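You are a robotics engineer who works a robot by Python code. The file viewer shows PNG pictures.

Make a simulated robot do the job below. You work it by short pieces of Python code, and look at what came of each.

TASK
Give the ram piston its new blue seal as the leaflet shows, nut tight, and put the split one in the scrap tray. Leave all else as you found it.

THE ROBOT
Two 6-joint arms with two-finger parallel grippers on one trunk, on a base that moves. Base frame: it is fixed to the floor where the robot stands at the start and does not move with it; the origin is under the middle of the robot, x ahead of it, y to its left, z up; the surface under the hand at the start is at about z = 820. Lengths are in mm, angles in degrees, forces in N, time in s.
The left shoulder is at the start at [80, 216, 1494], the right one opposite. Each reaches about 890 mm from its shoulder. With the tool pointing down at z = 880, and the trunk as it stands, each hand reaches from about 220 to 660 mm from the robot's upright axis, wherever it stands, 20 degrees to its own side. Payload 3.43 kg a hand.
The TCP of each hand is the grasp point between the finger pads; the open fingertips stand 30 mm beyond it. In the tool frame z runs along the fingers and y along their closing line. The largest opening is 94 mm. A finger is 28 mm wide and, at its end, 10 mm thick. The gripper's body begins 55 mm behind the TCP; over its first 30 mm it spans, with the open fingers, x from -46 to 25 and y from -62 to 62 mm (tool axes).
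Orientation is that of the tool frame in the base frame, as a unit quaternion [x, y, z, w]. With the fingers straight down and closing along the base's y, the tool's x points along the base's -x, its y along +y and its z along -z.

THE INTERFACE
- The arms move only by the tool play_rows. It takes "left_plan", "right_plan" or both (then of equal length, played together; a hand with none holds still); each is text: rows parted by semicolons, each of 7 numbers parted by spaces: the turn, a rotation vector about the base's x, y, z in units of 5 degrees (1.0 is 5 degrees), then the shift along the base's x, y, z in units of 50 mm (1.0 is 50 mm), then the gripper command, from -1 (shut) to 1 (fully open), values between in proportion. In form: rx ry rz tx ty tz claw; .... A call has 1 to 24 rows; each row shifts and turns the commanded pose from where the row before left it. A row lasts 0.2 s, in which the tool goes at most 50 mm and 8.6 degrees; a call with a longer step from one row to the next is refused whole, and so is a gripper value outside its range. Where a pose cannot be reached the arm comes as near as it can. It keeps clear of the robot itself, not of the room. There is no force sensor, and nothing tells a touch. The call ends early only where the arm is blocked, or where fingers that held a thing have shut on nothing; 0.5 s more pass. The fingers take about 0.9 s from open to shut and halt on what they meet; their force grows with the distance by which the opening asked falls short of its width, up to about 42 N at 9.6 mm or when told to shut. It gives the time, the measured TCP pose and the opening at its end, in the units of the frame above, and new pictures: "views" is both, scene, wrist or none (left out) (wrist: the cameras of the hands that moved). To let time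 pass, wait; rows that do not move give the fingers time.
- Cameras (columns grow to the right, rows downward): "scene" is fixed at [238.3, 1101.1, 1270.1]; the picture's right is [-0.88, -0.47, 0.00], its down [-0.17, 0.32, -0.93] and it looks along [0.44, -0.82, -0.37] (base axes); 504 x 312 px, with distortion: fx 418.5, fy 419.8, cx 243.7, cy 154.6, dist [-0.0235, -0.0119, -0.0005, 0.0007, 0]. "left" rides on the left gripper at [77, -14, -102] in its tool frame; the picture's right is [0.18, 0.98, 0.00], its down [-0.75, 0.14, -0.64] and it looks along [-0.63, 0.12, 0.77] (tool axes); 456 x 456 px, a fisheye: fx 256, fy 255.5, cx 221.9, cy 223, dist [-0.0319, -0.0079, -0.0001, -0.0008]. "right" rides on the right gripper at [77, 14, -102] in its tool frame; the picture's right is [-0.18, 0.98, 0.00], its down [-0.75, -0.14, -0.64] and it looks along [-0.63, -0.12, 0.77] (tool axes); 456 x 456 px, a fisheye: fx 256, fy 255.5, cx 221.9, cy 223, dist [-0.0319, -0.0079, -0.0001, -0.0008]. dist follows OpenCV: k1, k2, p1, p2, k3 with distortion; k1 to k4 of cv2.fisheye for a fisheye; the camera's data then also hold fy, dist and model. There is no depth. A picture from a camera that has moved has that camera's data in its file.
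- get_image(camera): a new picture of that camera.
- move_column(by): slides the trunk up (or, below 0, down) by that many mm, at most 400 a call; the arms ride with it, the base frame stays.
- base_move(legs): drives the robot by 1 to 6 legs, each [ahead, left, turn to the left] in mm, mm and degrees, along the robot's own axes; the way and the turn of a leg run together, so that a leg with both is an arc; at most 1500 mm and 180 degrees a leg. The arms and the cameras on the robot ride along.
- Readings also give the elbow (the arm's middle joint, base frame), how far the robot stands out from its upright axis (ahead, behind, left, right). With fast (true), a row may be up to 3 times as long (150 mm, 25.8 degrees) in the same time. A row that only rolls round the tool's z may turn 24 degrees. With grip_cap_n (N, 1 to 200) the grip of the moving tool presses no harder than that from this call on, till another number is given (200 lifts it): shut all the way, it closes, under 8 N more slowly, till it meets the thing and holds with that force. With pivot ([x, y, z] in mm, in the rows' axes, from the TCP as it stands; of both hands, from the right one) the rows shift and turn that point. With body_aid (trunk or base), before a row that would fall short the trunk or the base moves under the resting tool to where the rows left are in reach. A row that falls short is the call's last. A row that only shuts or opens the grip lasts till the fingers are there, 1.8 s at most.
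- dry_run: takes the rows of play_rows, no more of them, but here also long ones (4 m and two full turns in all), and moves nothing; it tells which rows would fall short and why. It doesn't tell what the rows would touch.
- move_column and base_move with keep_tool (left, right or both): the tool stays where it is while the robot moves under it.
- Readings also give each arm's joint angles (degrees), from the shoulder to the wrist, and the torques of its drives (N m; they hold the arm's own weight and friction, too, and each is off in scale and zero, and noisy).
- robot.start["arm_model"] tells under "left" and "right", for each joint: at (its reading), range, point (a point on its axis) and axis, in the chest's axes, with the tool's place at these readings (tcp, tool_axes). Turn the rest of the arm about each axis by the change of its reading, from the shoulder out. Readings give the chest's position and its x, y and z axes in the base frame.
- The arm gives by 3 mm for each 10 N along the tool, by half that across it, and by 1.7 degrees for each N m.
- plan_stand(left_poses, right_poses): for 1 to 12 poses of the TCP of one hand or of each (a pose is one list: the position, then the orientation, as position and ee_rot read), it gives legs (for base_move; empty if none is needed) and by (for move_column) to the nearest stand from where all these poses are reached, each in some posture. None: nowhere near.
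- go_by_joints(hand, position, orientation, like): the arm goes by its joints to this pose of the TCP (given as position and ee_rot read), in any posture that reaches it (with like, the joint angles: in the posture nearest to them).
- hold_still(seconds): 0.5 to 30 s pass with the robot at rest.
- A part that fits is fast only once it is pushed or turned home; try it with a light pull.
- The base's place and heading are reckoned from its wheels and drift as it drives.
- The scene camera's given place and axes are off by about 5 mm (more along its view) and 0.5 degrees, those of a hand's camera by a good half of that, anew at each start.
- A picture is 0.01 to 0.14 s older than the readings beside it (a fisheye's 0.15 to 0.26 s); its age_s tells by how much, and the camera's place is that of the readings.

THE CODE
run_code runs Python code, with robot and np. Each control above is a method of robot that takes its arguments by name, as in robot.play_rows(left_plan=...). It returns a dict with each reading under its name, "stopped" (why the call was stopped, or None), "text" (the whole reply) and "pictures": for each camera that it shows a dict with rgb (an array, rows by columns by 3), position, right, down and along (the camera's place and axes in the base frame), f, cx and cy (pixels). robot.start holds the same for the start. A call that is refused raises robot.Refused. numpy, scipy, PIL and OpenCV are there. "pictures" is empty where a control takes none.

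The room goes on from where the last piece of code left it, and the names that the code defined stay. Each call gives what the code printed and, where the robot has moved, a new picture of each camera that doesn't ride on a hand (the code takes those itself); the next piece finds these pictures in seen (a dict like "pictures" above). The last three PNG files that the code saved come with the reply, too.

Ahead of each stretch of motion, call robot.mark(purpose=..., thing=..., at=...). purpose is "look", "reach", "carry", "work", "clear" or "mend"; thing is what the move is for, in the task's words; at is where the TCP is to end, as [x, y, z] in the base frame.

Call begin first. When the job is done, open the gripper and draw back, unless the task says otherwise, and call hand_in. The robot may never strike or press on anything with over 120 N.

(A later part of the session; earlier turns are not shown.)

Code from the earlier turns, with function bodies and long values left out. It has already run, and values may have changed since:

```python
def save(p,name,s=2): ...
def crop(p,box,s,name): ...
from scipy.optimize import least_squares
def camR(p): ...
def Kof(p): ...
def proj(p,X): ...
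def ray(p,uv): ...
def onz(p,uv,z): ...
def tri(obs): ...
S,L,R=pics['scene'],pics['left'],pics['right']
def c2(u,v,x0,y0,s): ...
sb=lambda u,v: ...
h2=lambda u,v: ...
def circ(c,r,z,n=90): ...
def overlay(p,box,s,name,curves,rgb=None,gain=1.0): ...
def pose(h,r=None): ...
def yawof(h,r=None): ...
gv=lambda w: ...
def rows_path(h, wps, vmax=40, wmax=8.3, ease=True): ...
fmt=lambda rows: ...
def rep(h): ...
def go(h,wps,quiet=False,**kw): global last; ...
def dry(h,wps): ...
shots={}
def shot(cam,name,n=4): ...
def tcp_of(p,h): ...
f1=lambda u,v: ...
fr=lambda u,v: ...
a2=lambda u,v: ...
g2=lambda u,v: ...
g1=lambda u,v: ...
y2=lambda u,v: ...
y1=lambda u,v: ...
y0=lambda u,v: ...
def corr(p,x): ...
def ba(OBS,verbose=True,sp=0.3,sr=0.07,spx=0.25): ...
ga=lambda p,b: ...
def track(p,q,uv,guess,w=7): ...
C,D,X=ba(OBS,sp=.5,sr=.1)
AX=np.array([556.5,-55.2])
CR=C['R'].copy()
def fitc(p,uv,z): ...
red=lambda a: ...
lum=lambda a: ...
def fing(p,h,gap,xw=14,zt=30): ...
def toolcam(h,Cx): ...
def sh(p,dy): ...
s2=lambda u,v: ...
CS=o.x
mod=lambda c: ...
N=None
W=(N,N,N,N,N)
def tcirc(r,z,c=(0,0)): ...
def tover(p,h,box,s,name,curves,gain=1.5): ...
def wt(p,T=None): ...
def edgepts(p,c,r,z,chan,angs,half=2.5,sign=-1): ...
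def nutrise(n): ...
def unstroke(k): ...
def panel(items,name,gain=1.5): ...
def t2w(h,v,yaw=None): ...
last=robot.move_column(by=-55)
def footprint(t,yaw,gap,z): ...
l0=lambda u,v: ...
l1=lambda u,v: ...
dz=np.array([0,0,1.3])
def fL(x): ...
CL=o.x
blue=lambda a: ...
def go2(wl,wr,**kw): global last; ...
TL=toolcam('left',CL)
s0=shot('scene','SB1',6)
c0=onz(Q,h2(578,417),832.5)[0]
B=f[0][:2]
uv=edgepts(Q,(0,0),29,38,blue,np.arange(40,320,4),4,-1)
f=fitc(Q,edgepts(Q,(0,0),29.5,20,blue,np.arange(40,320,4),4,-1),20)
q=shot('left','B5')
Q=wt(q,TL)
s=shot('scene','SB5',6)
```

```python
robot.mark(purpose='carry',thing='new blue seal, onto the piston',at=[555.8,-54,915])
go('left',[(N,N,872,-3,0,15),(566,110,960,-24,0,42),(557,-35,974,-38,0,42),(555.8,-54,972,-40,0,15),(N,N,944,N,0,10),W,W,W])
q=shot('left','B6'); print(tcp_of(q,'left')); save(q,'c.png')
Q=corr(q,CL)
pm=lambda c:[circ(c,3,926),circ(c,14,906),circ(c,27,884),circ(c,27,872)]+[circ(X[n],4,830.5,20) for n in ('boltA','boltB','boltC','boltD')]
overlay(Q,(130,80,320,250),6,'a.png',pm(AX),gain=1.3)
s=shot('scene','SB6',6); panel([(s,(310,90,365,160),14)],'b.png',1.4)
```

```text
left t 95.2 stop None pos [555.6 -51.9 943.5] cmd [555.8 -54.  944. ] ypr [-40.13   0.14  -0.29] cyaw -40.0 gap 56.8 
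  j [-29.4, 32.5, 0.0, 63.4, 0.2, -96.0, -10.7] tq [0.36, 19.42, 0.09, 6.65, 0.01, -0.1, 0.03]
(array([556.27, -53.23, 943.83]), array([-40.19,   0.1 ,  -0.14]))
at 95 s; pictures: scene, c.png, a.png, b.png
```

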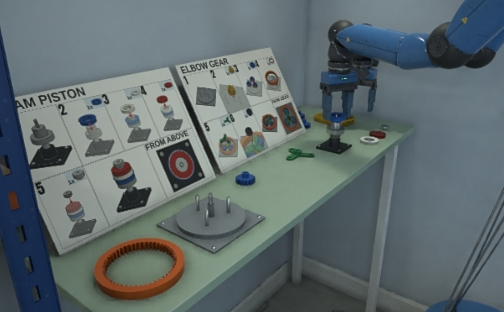

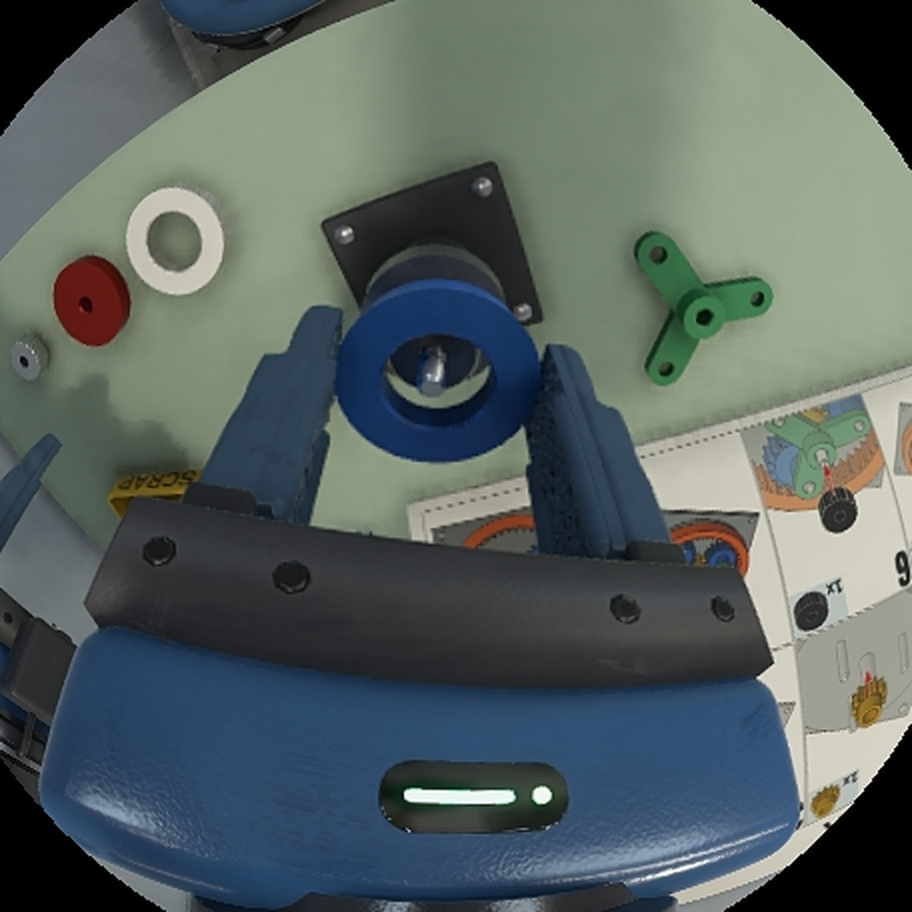

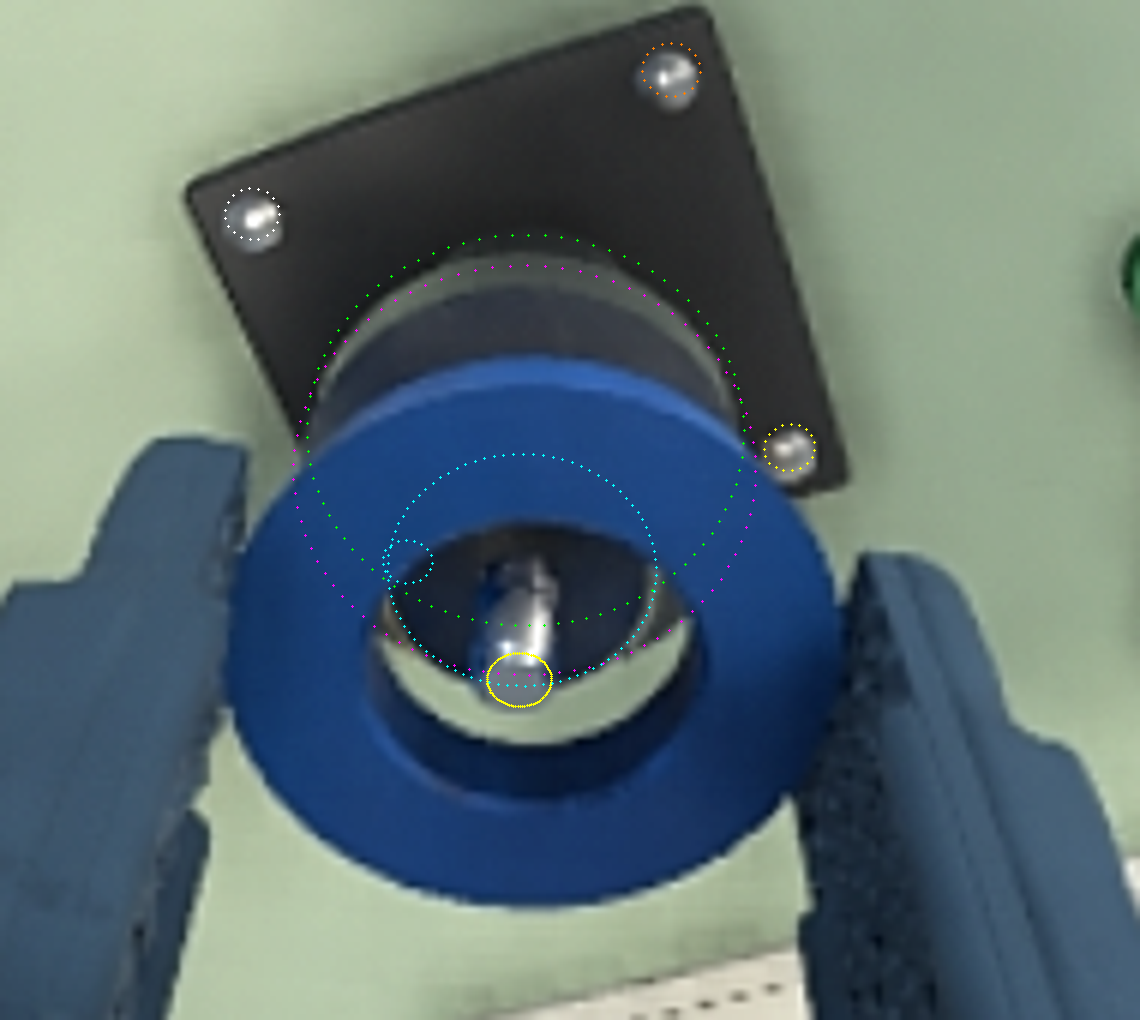

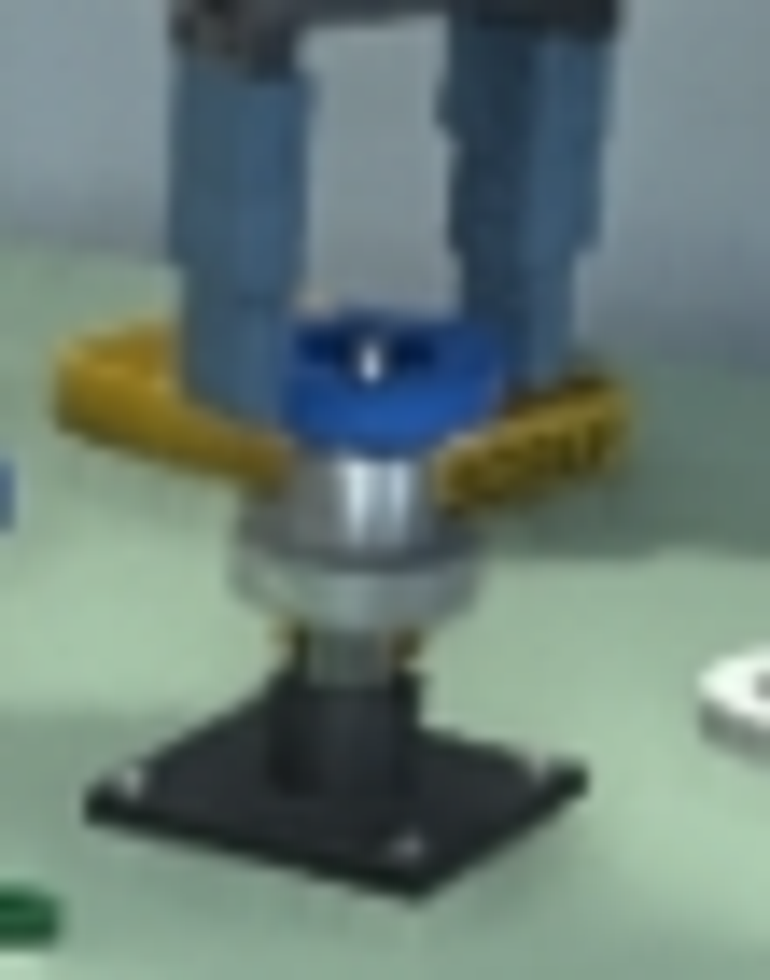

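```python
b6=lambda u,v:c2(u,v,130,80,6)
Q=wt(shots['B6'],TL)
uv=np.vstack([edgepts(Q,(-1.4,0),29.5,19.5,blue,np.r_[40:60:3,125:235:4,290:305:3],2,-1),edgepts(Q,(-1.4,0),29.5,19.5,lum,np.r_[-35:20:3],1.5,1)])
uvh=edgepts(Q,(-1.4,0),16,19.5,blue,np.r_[0:360:6],1.5,1)
for z in (18.5,19.5,20.5): print(z,fitc(Q,uv,z),fitc(Q,uvh,z))
for z in (16.7,17.7,18.7): print('stud',onz(Q,b6(515,683),z))
uvb=edgepts(Q,(-1,-1.5),14,37.7,lum,np.r_[115:150:3,195:230:3],1.5,1); print('hub',fitc(Q,uvb,37.7))
pts=[(X['boltA']+dz,b6(668,80)),(X['boltB']+dz,b6(254,223)),(X['boltC']+dz,b6(787,454)),(np.r_[AX,926],b6(515,683)),(X['g1']+dz,h2(658,254)),(X['g2']+dz,h2(757,299)),(X['ghub']+dz,h2(704,317))]
Q0=corr(shots['B6'],CL)
o=least_squares(lambda x:np.r_[np.concatenate([(proj(corr(Q0,x),P)[0]-uv)/.4 for P,uv in pts]),x/np.array([2,2,2,.4,.4,.4])],np.zeros(6)); print(o.x,o.fun)
Q1=corr(Q0,o.x)
for z in (923,924,925,926): print('seal in piston frame',z,fitc(Q1,uv,z),fitc(Q1,uvh,z))
print('old seal radius ref'); Qo=wt(shots['O2']); print(fitc(Qo,edgepts(Qo,(-.5,-.6),29.5,19.5,lum,np.r_[125:235:3,-60:-40:3,55:65:3],1.5,0),19.5))
```

```text
18.5 (array([-1.12, -0.16, 29.38]), np.float64(0.07751743142901343)) (array([-0.45, -0.24, 15.65]), np.float64(0.34081069659042756))
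19.5 (array([-1.77, -0.04, 29.63]), np.float64(0.07816262379347694)) (array([-1.09, -0.12, 15.78]), np.float64(0.34366348383490797))
20.5 (array([-2.42,  0.08, 29.87]), np.float64(0.07880782407635542)) (array([-1.73, -0.  , 15.91]), np.float64(0.3465163242819516))
stud [[-1.17 -1.73 16.7 ]]
stud [[-1.83 -1.63 17.7 ]]
stud [[-2.49 -1.52 18.7 ]]
hub (array([-2.91, -1.4 , 13.43]), np.float64(0.09669251781403294))
[ 1.18  0.36 -1.23 -0.24  0.32 -0.05] [ 0.4  -0.98 -0.4  -0.44  0.91  0.76  0.04  0.35 -0.68  0.53 -0.31  0.04
 -0.18 -0.45  0.59  0.18 -0.61 -0.59  0.8  -0.13]
seal in piston frame 923 (array([557.99, -54.31,  30.08]), np.float64(0.10016964536584007)) (array([557.46, -53.91,  16.03]), np.float64(0.3505012008069992))
seal in piston frame 924 (array([557.43, -53.98,  29.84]), np.float64(0.09936085426642934)) (array([556.9 , -53.58,  15.9 ]), np.float64(0.3476558920491988))
seal in piston frame 925 (array([556.87, -53.65,  29.59]), np.float64(0.09855206707338209)) (array([556.35, -53.26,  15.77]), np.float64(0.34481066964316576))
seal in piston frame 926 (array([556.31, -53.32,  29.35]), np.float64(0.09774328375999655)) (array([555.79, -52.93,  15.64]), np.float64(0.3419655373150221))
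old seal radius ref
(array([-0.3 , -0.62, 29.77]), np.float64(0.2535965358971823))
at 95 s; pictures: none, as the robot has not moved
```

```python
robot.mark(purpose='carry',thing='new blue seal, onto the hub',at=[555.1,-55.4,915])
go('left',[(555.1,-55.4,941,N,0),W,(N,N,931,N,0,2.5),W,W])
q=shot('left','B7'); print(tcp_of(q,'left'))
tover(q,'left',(130,100,320,250),6,'a.png',[tcirc(3,5,(-1.7,0)),tcirc(14,25,(-1.7,0))],gain=1.4)
s=shot('scene','SB7',6); panel([(s,(310,90,365,160),10)],'b.png',1.4)
```

```text
left t 96.9 stop None pos [555.6 -54.9 929.8] cmd [555.1 -55.4 931. ] ypr [-40.13   0.14  -0.29] cyaw -40.0 gap 56.8 
  j [-29.6, 32.9, 0.0, 60.4, 0.2, -93.5, -10.5] tq [1.02, 19.18, 0.17, 6.77, 0.01, -0.16, -0.08]
(array([555.73, -56.1 , 929.43]), array([-40.18,   0.01,  -0.19]))
at 97 s; pictures: scene, a.png, b.png
```

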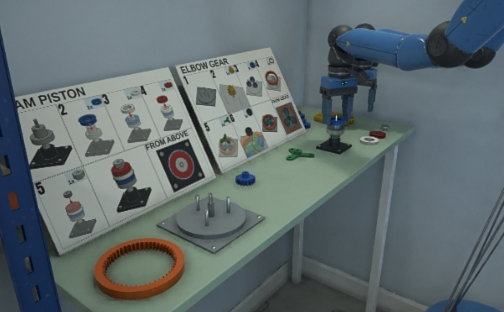

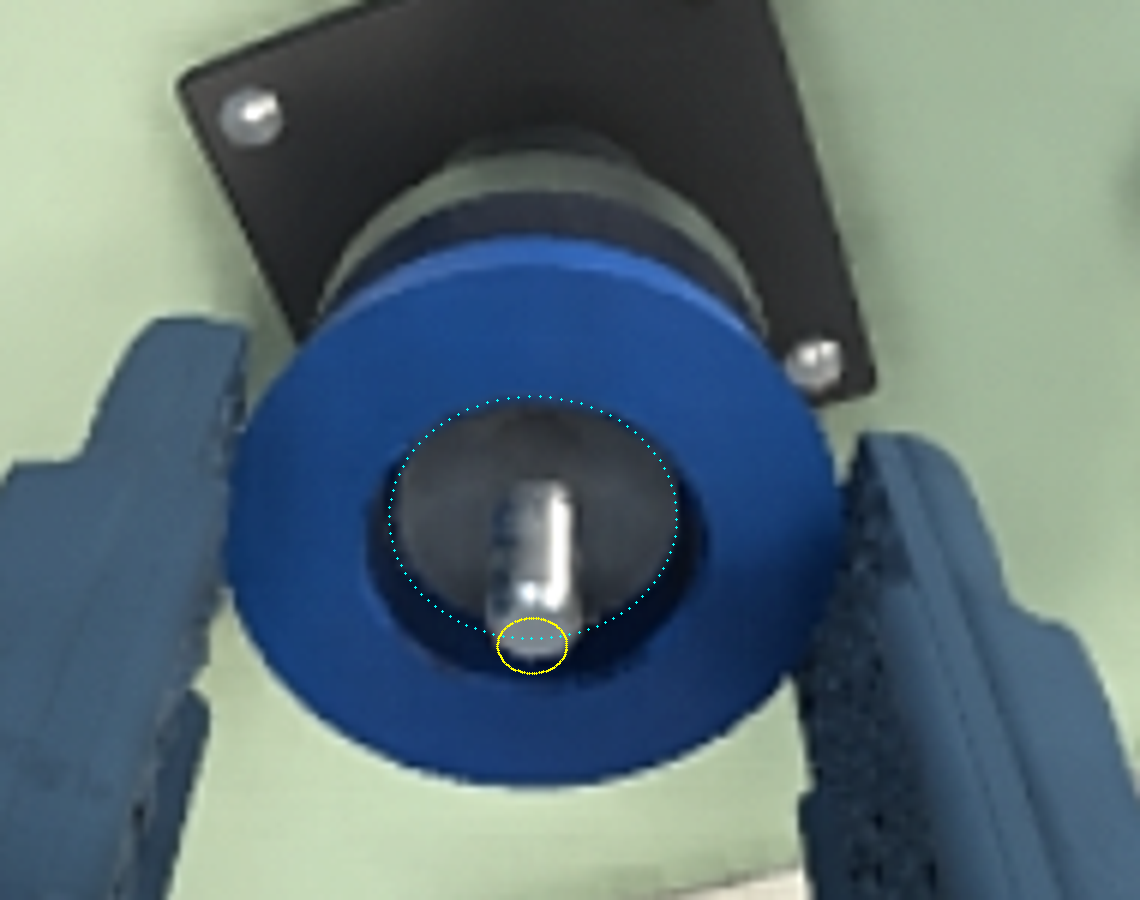

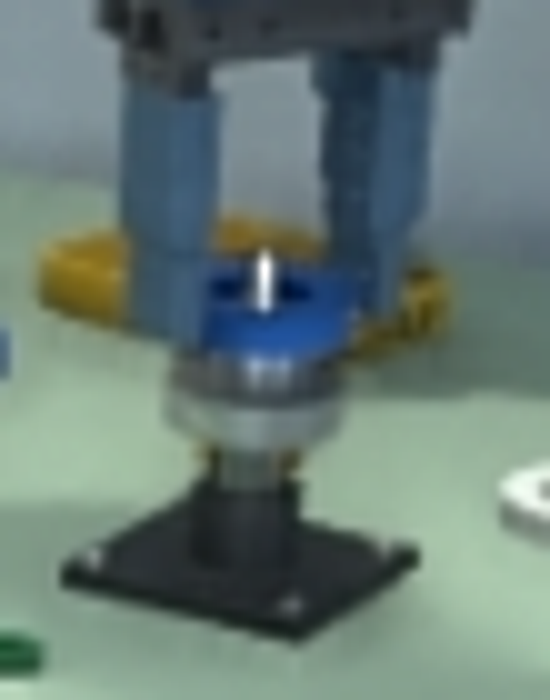

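```python
robot.mark(purpose='work',thing='new blue seal: press it home',at=[555.1,-55.4,911])
go('left',[(N,N,918,N,0,5),(N,N,910.5,N,0,2.5),W,W])
q=shot('left','B8'); print(tcp_of(q,'left'))
tover(q,'left',(130,100,320,250),6,'a.png',[tcirc(3,-10.5,(-1.7,0)),tcirc(14,9.5,(-1.7,0))],gain=1.4)
s=shot('scene','SB8',6); panel([(s,(310,90,365,160),10),(shots['SO1'],(310,90,365,160),10)],'b.png',1.4)
```

```text
left t 98.6 stop None pos [554.4 -54.5 913.7] cmd [555.1 -55.4 910.5] ypr [-40.13   0.15   0.07] cyaw -40.0 gap 56.8 
  j [-29.7, 33.3, 0.0, 56.9, -0.1, -90.2, -10.4] tq [0.27, 15.4, 0.05, 5.43, 0.12, 0.12, -0.08]
(array([554.63, -54.93, 915.29]), array([-40.19,   0.1 ,   0.09]))
at 99 s; pictures: scene, a.png, b.png
```

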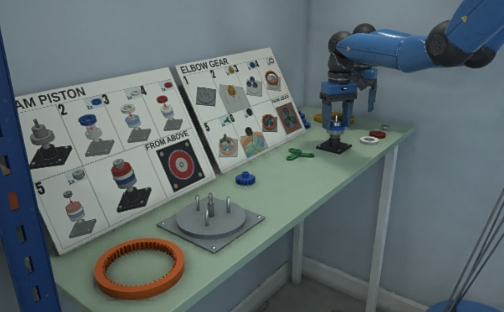

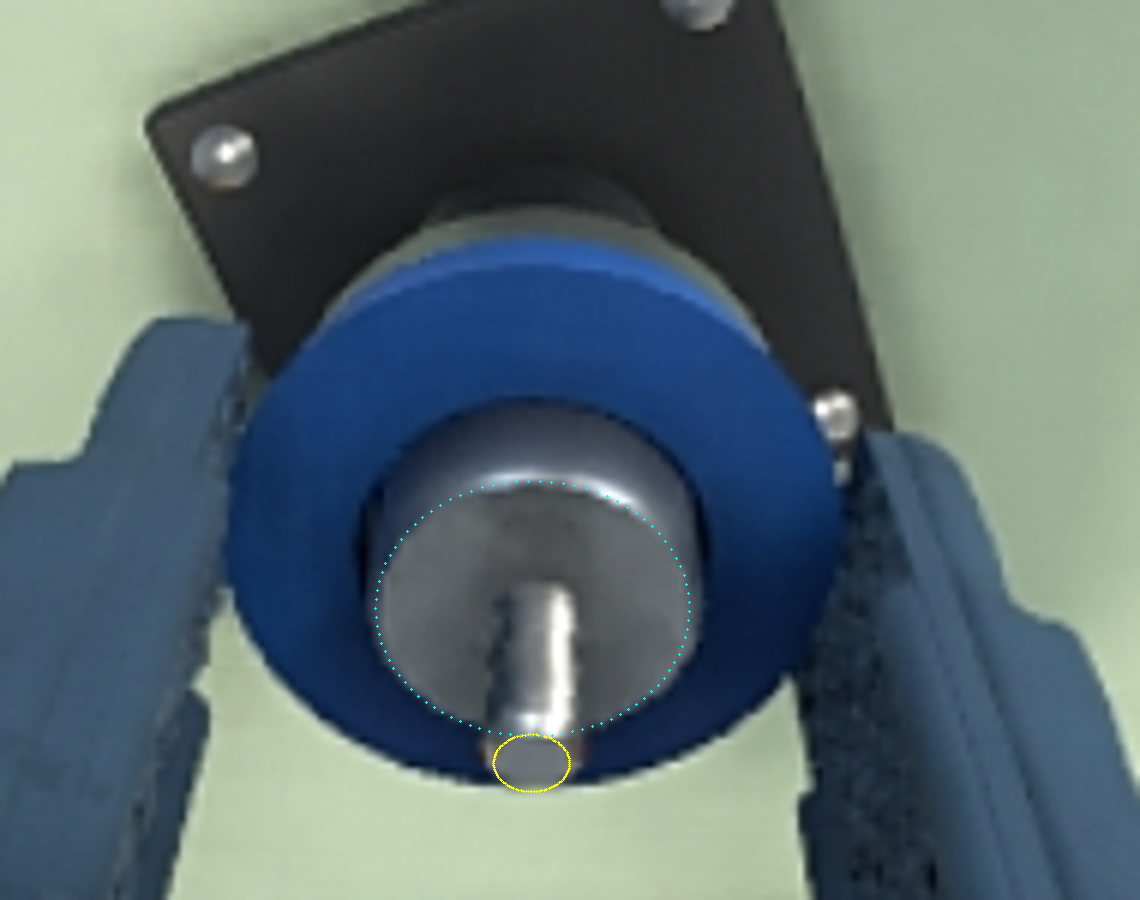

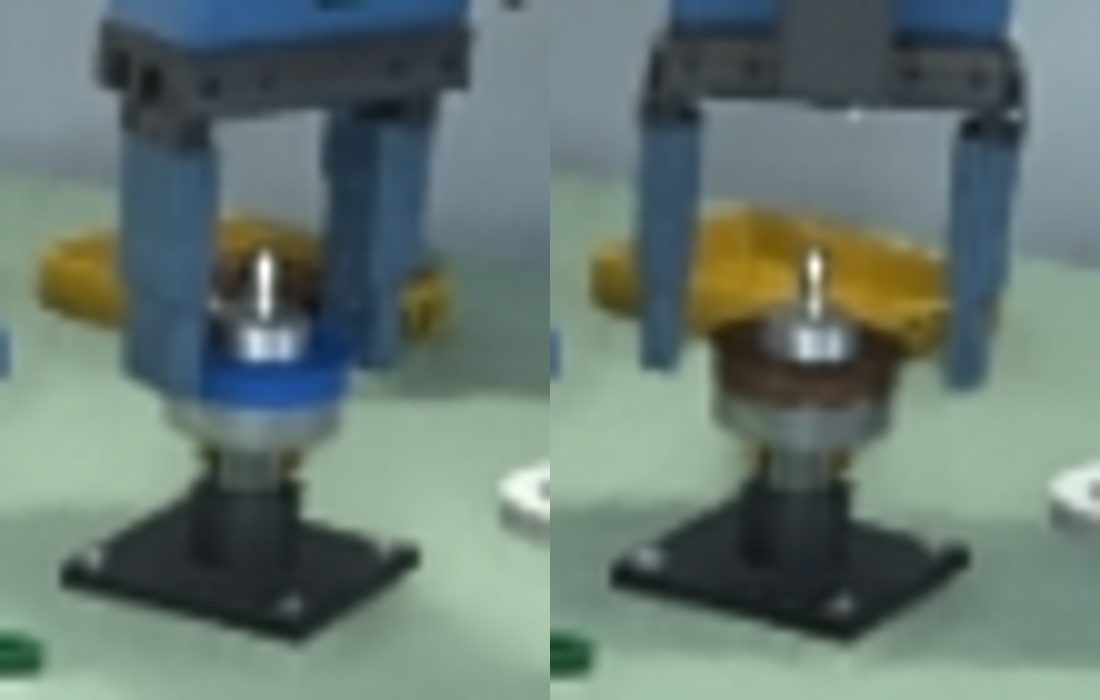

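```python
robot.mark(purpose='clear',thing='new blue seal, seated on the piston',at=[560,220,975])
go('left',[(N,N,914.5,N,76),(N,N,N,N,76)],quiet=True)
print(last['left_finger_gap']); assert last['left_finger_gap']>68
go('left',[(N,N,930,N,76,16),(N,N,972,N,76,21),(556,-15,975,-35,76,42)],quiet=True)
robot.mark(purpose='reach',thing='white ring on the bench',at=[475,-152,853])
go2([(560,220,975,0,76,42)],[(482,-162,888,103,76,30),(475,-152,872,105,76,12),W,W])
q=shot('right','W6'); print(tcp_of(q,'right')); save(q,'a.png')
gb=lambda a:a[...,2]-a[...,1]
for n,z in (('W1',21.5),('W2',21.5),('W4',21.5),('W5',20.5),('W6',41)):
    Q=wt(shots[n]); uv=edgepts(Q,(-.5,-.6),27.6,z,gb,np.r_[110:250:4],3,-1); print(n,fitc(Q,uv,z))
tover(q,'right',(130,100,320,240),6,'b.png',[tcirc(27.6,41),tcirc(16,41)],gain=1.1)
```

```text
76.0
left t 103.4 stop None pos [561.4 220.  976. ] cmd [560. 220. 975.] ypr [0.   0.11 0.11] cyaw 0.0 gap 76.0 
  j [0.5, 21.7, 0.0, 86.9, -0.1, -108.6, -0.6] tq [1.1, 15.58, 0.22, 6.65, 0.04, -0.16, -0.09]
right t 103.4 stop None pos [ 474.6 -153.6  874.4] cmd [ 475. -152.  872.] ypr [104.7    0.16   0.02] cyaw 105.0 gap 76.0 
  j [-9.1, 6.8, 0.0, 89.2, -0.1, -95.9, -95.7] tq [0.21, 12.99, -0.58, 8.26, 0.12, 0.04, 0.03]
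(array([ 474.98, -153.65,  872.76]), array([104.7 ,   0.19,  -0.09]))
W1 (array([-0.96, -1.2 , 27.96]), np.float64(0.1532301669128392))
W2 (array([-2.25, -0.66, 27.71]), np.float64(0.34493241990574136))
W4 (array([-2.4 , -0.57, 27.66]), np.float64(0.4990112032549483))
W5 (array([-2.64, -1.48, 28.26]), np.float64(0.20195122692091214))
W6 (array([-2.63, -1.58, 27.81]), np.float64(0.21665933699463044))
at 103 s; pictures: scene, a.png, b.png
```

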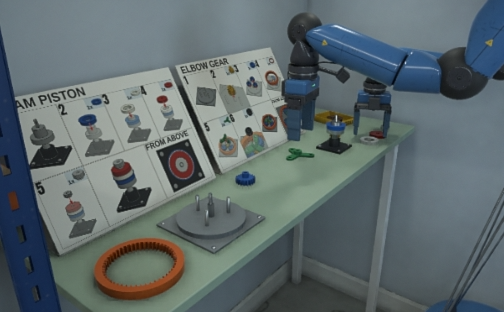

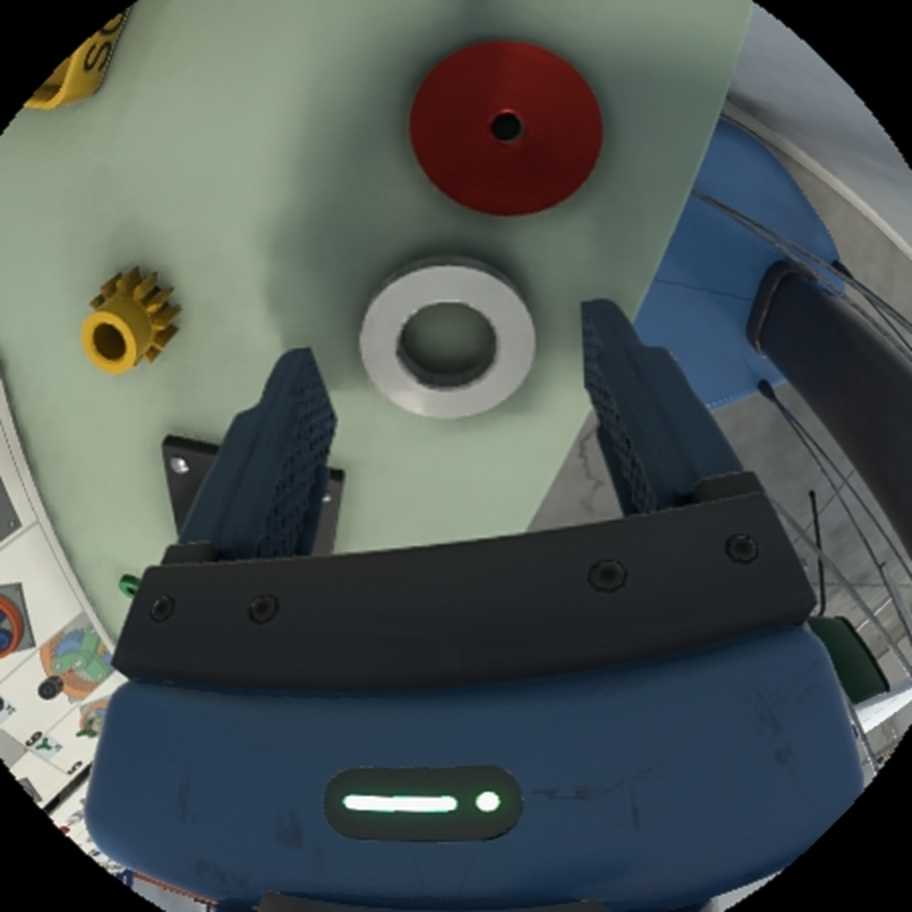

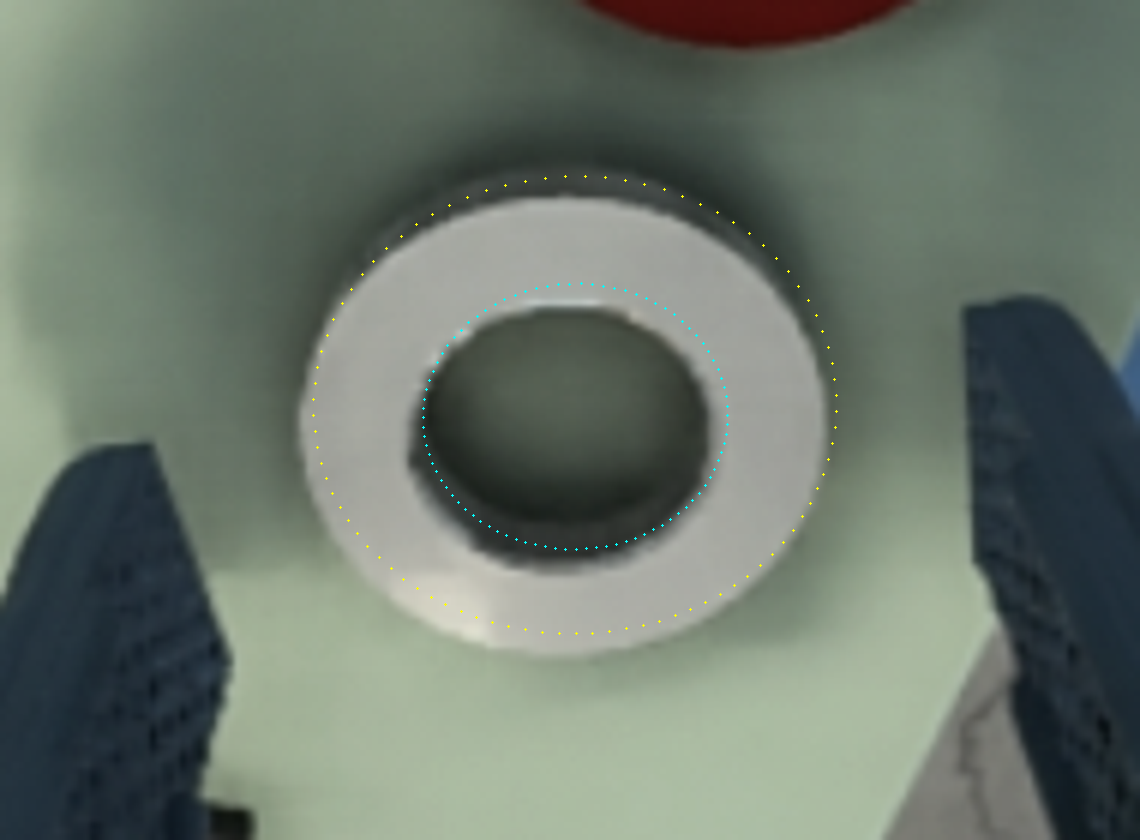

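```python
robot.mark(purpose='reach',thing='white ring on the bench',at=[475.3,-149.8,852.4])
go('right',[(475.3,-149.8,852.4,N,70,8),(N,N,N,N,0)],grip_cap_n=30)
q=shot('right','W7'); Q=wt(q); f=fitc(Q,edgepts(Q,(-.5,-.6),27.6,21.5,gb,np.r_[125:235:4],3,-1),21.5); print(f)
assert 52<last['right_finger_gap']<56
robot.mark(purpose='carry',thing='white ring, onto the piston',at=[555.5,-56.3,927])
go('right',[(N,N,866,N,0,14),(478,-146,905,N,0,40),(500,-120,958,N,0,32),(550,-63,970,N,0,30),(555.5,-56.3,966,N,0,15),(N,N,942,N,0,9),W,W,W])
q=shot('right','W8'); print(tcp_of(q,'right'))
overlay(corr(q,CR),(130,70,320,240),6,'a.png',pm(AX),gain=1.2)
s=shot('scene','SW8',6); panel([(s,(310,90,365,160),12)],'b.png',1.4)
```

```text
right t 106.1 stop None pos [ 475.7 -151.8  854.3] cmd [ 475.3 -149.8  852.4] ypr [104.7    0.14   0.18] cyaw 105.0 gap 53.6 
  j [-9.2, 7.2, 0.0, 85.2, -0.1, -92.4, -95.5] tq [0.27, 13.17, -0.22, 8.83, 0.12, 0.08, 0.04]
(array([-1.18, -0.34, 27.85]), np.float64(0.2743564988552753))
right t 109.0 stop None pos [555.  -57.4 942.4] cmd [555.5 -56.3 942. ] ypr [104.7    0.14   0.18] cyaw 105.0 gap 53.6 
  j [-18.4, 24.2, 0.0, 76.9, -0.1, -101.2, -86.3] tq [0.14, 20.0, -0.24, 8.84, 0.09, 0.06, -0.02]
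(array([556.91, -57.6 , 941.64]), array([104.62,   0.17,   0.13]))
at 109 s; pictures: scene, a.png, b.png
```

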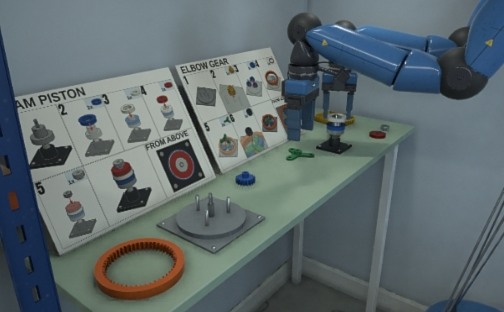

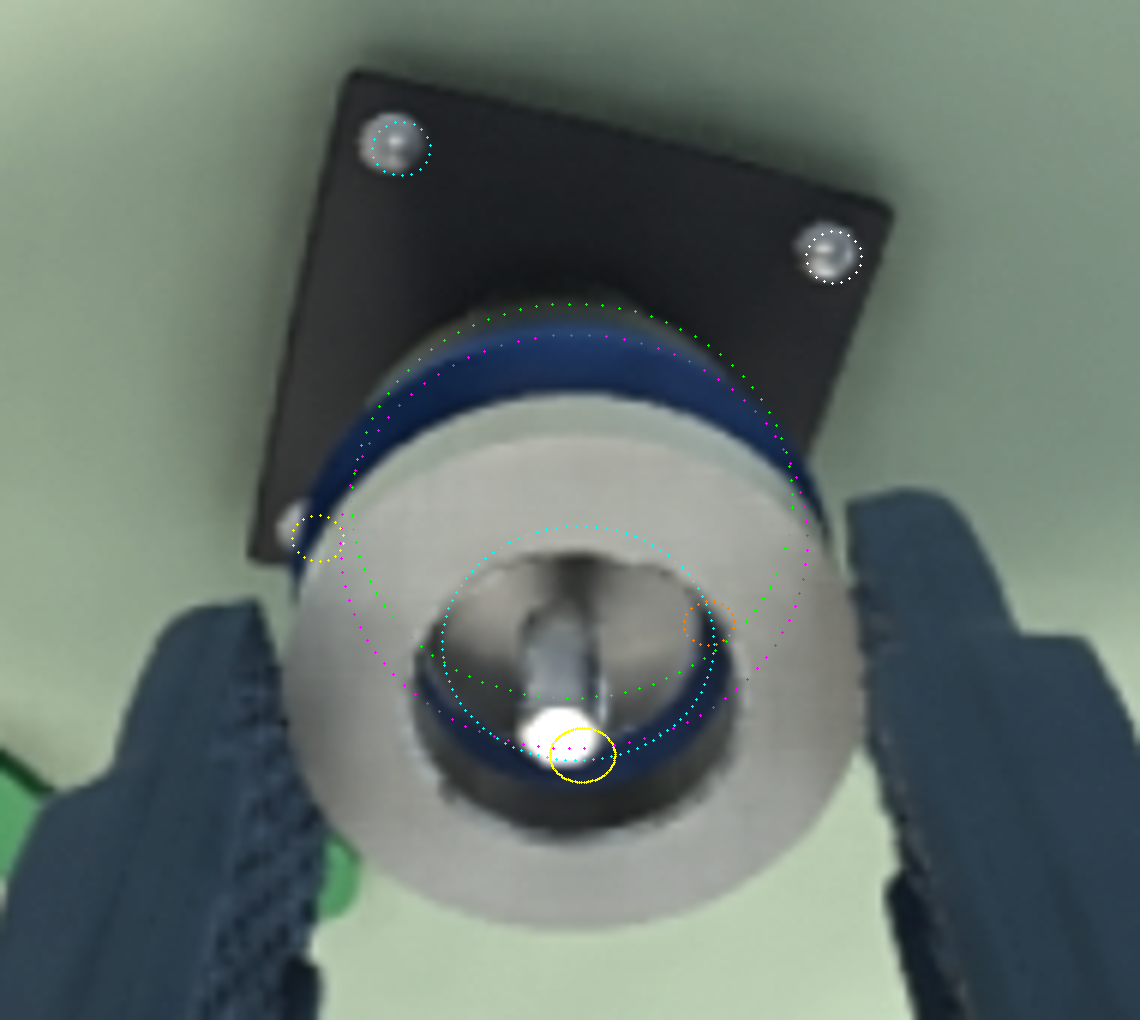

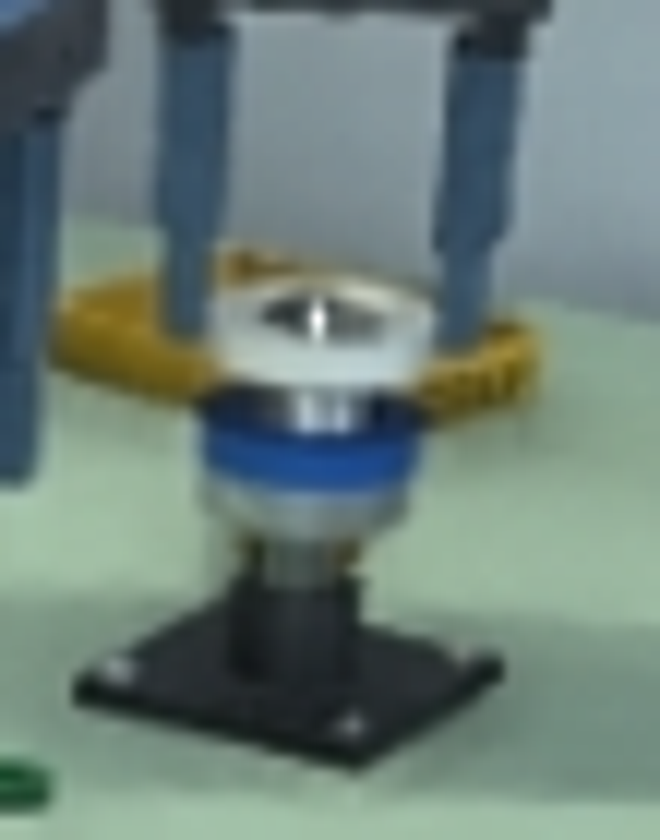

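```python
def stud(n,z,guess,T=None):
    Q=wt(shots[n],T); c=onz(Q,guess,z)[0]
    for i in range(2): f=fitc(Q,edgepts(Q,c,3.2,z,lambda a:a.min(2),np.arange(0,360,12),1.3,-1),z); c=f[0]
    return f
def wring(n,z):
    Q=wt(shots[n]); uv=np.vstack([edgepts(Q,(-1.2,-.5),27.7,z,gb,np.r_[140:215:3],2,-1),edgepts(Q,(-1.2,-.5),27.7,z,lum,np.r_[70:110:3,235:300:3],1.5,-1),edgepts(Q,(-1.2,-.5),27.7,z,lambda a:a[...,0]-a[...,1],np.r_[-25:35:3],1.5,-1)])
    return fitc(Q,uv,z)
print('W2',stud('W2',1.5,c2(300,431,150,100,4)),wring('W2',21.5))
for z in (15.5,16,16.5): print('W8',stud('W8',z,c2(560,737,130,70,6)))
for z in (20.5,21.5,22.5): print(wring('W8',z))
```

```text
W2 (array([-0.08, -1.17,  3.1 ]), np.float64(0.06435866773294881)) (array([-1.97, -0.59, 27.95]), np.float64(0.3515230061273332))
W8 (array([ 0.01, -1.83,  3.16]), np.float64(0.1260746308717717))
W8 (array([-0.31, -1.88,  3.18]), np.float64(0.12286856687208136))
W8 (array([-0.63, -1.94,  3.19]), np.float64(0.12607466507328777))
(array([-0.2 , -0.45, 27.66]), np.float64(0.3107757198753178))
(array([-0.83, -0.56, 27.87]), np.float64(0.2660990335289964))
(array([-1.44, -0.65, 28.09]), np.float64(0.24178849160522692))
at 109 s; pictures: none, as the robot has not moved
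```

```python
robot.mark(purpose='carry',thing='white ring, onto the hub',at=[556.6,-55.4,925])
go('right',[(556.6,-55.4,939.5,N,0),W,(N,N,932,N,0,2.5),W])
if last['right_joint torques'][1]>17 and last['right_position'][2]<935:
    go('right',[(N,N,923.5,N,0,3),W,W])
q=shot('right','W9'); print(tcp_of(q,'right'))
panel([(shots[n],(150,100,300,250),4) for n in ['W2','W9']],'a.png',1.2)
s=shot('scene','SW9',6); panel([(shots['SW1'],(310,90,365,160),10),(s,(310,90,365,160),10)],'b.png',1.4)
```

```text
right t 110.3 stop None pos [557.9 -56.2 933. ] cmd [556.6 -55.4 932. ] ypr [104.7    0.14   0.18] cyaw 105.0 gap 53.6 
  j [-18.4, 24.4, 0.0, 74.8, -0.1, -99.4, -86.3] tq [-0.04, 18.9, -0.24, 8.7, 0.01, 0.14, 0.04]
right t 111.4 stop None pos [557.3 -56.3 928.1] cmd [556.6 -55.4 923.5] ypr [104.7    0.14   0.18] cyaw 105.0 gap 53.6 
  j [-18.4, 24.5, 0.0, 73.8, -0.1, -98.4, -86.3] tq [0.22, 16.58, -0.2, 6.83, 0.08, 0.53, 0.0]
(array([556.84, -57.52, 927.42]), array([104.69,   0.21,   0.  ]))
at 111 s; pictures: scene, a.png, b.png
```

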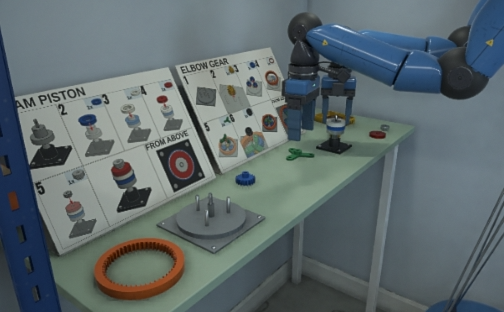

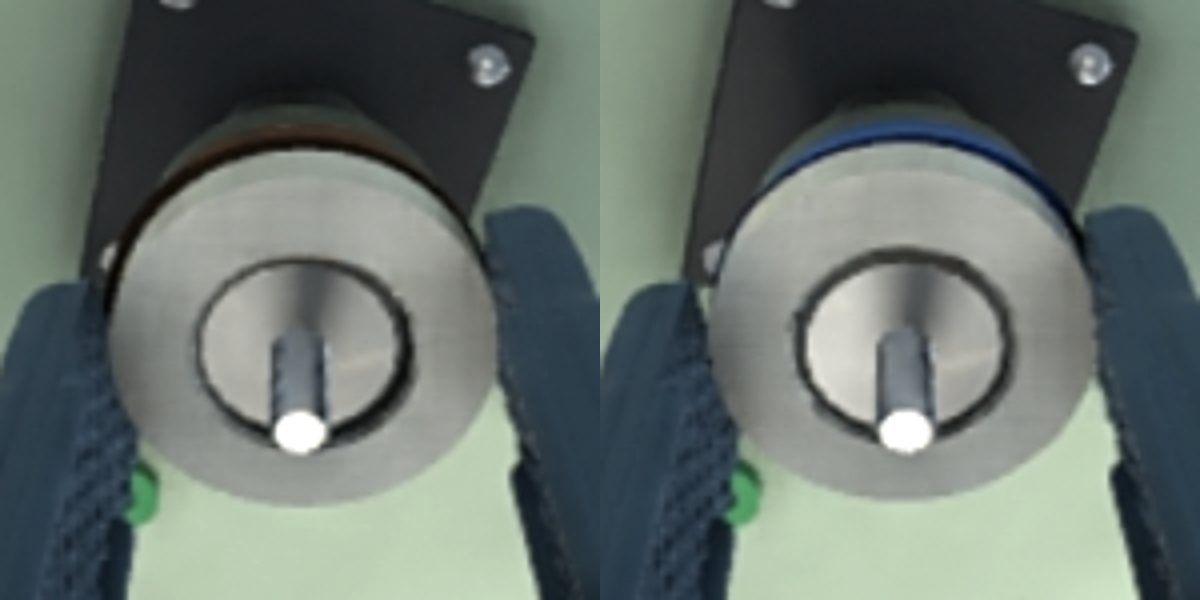

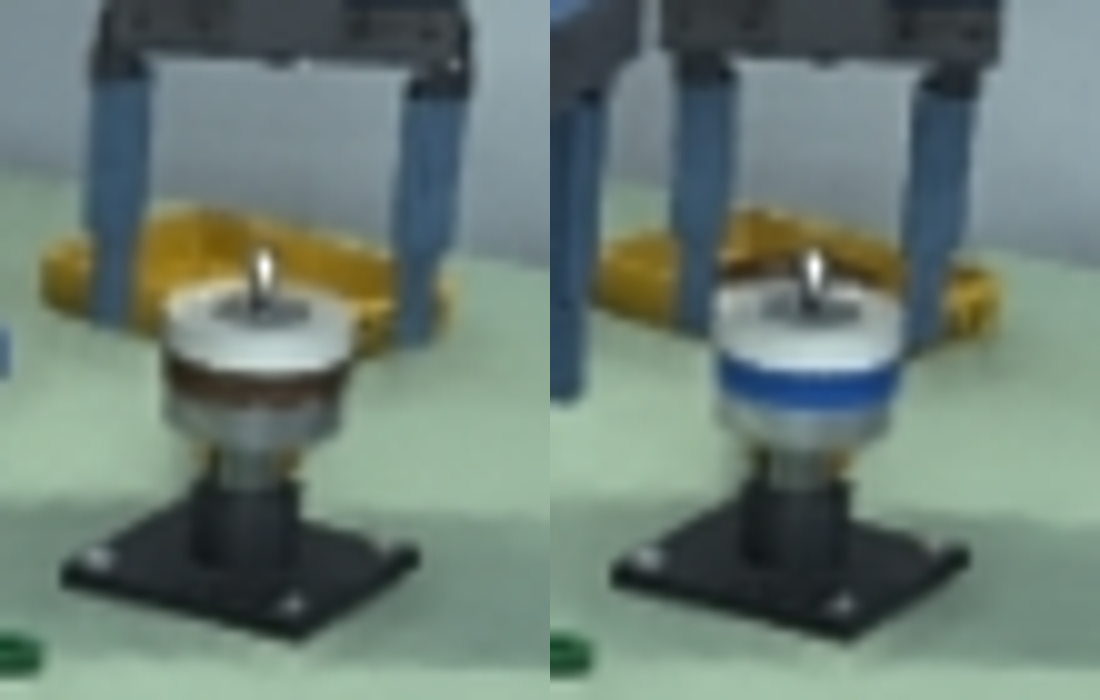

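```python
robot.mark(purpose='clear',thing='white ring, seated on the piston',at=[556.6,-55.4,968])
go('right',[(N,N,926.5,N,74),(N,N,N,N,74)],quiet=True); assert last['right_finger_gap']>66
go('right',[(N,N,940,N,74,14),(N,N,968,N,74,28)],quiet=True)
robot.mark(purpose='reach',thing='red cap on the bench',at=[463,-220.5,852.4])
go('right',[(525,-110,964,N,74,34),(470,-209,890,N,74,45),(463,-220.5,872,N,74,12),W,W])
q=shot('right','C6'); print(tcp_of(q,'right')); save(q,'a.png'); Q=wt(q)
f=fitc(Q,edgepts(Q,(0,-.6),26,40,red,np.r_[0:360:4],4,-1),40); print(f)
```

```text
right t 115.4 stop None pos [ 463.6 -224.4  874.8] cmd [ 463.  -220.5  872. ] ypr [104.7    0.14   0.18] cyaw 105.0 gap 73.6 
  j [1.2, 4.4, 0.0, 92.3, -0.1, -96.7, -105.9] tq [-0.01, 12.66, -0.36, 8.8, 0.04, 0.04, 0.03]
(array([ 463.71, -224.84,  872.93]), array([104.72,   0.17,   0.17]))
(array([-1.36, -0.44, 25.86]), np.float64(0.103574006268996))
at 115 s; pictures: scene, a.png
```

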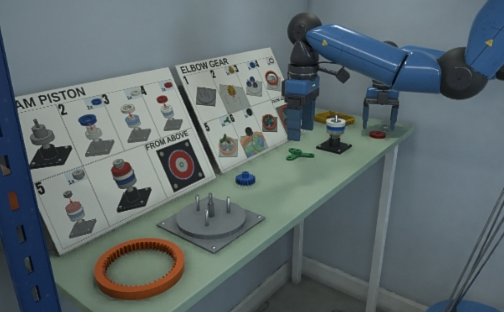

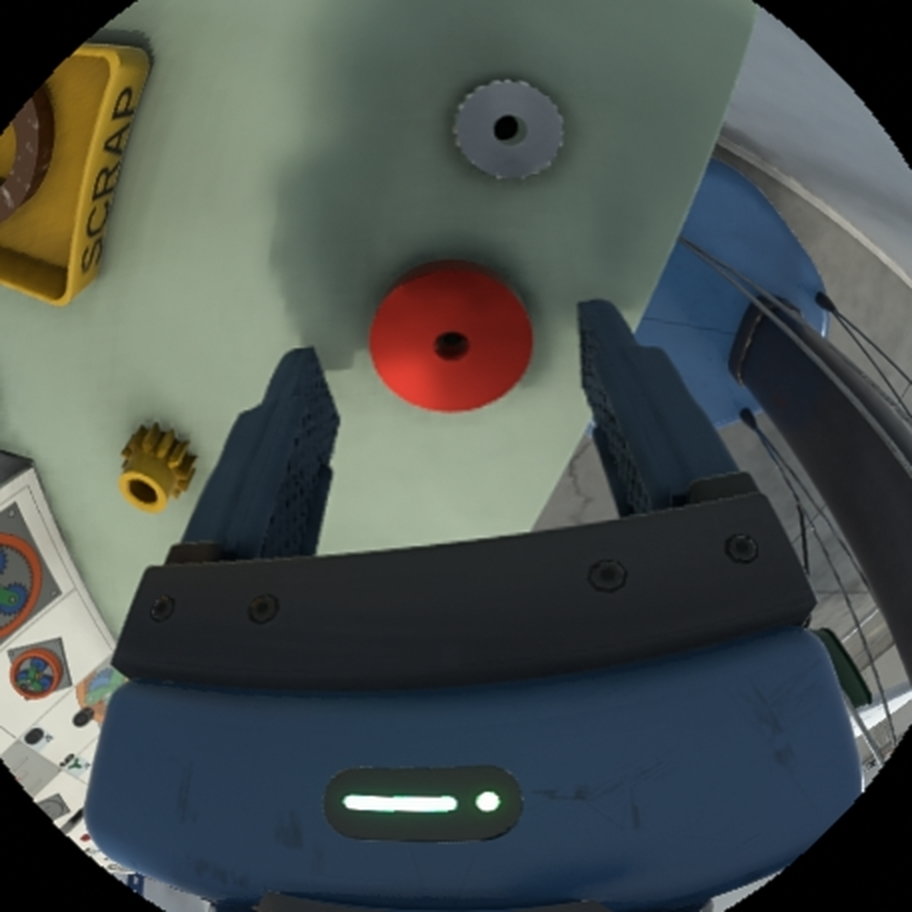

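```python
robot.mark(purpose='reach',thing='red cap on the bench',at=[462.4,-218.7,852.3])
go('right',[(462.4,-218.7,852.3,N,66,8),(N,N,N,N,0)],grip_cap_n=30)
q=shot('right','C7'); Q=wt(q); f=fitc(Q,edgepts(Q,(0,-.6),26,21,red,np.r_[-50:50:4,130:230:4],3,-1),21); print(f)
assert 49<last['right_finger_gap']<53 and np.hypot(*f[0][:2])<3
robot.mark(purpose='carry',thing='red cap, onto the piston',at=[556.5,-54.8,937])
go('right',[(N,N,868,N,0,16),(515,-125,960,N,0,44),(551,-62,972,N,0,30),(556.5,-54.8,969,N,0,15),(N,N,961,N,0,4),W,W,W])
q=shot('right','C8'); print(tcp_of(q,'right'))
overlay(corr(q,CR),(130,70,320,240),6,'a.png',pm(AX),gain=1.2)
s=shot('scene','SC8',6); panel([(s,(310,90,365,160),12)],'b.png',1.4)
```

```text
right t 117.2 stop None pos [ 463.6 -221.1  856.4] cmd [ 462.4 -218.7  852.3] ypr [104.7    0.14   0.18] cyaw 105.0 gap 50.6 
  j [0.8, 4.4, 0.0, 88.8, -0.1, -93.3, -105.5] tq [0.09, 11.84, -0.07, 8.9, 0.09, 0.08, -0.02]
(array([ 1.3 , -0.38, 25.92]), np.float64(0.06444696523488377))
right t 120.1 stop None pos [557.2 -58.8 963.3] cmd [556.5 -54.8 961. ] ypr [104.7    0.14   0.18] cyaw 105.0 gap 50.5 
  j [-18.4, 24.7, 0.0, 79.7, -0.1, -104.6, -86.4] tq [0.13, 20.11, -0.32, 8.97, 0.11, 0.08, 0.0]
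(array([556.14, -57.56, 961.43]), array([104.79,   0.13,   0.37]))
at 120 s; pictures: scene, a.png, b.png
```

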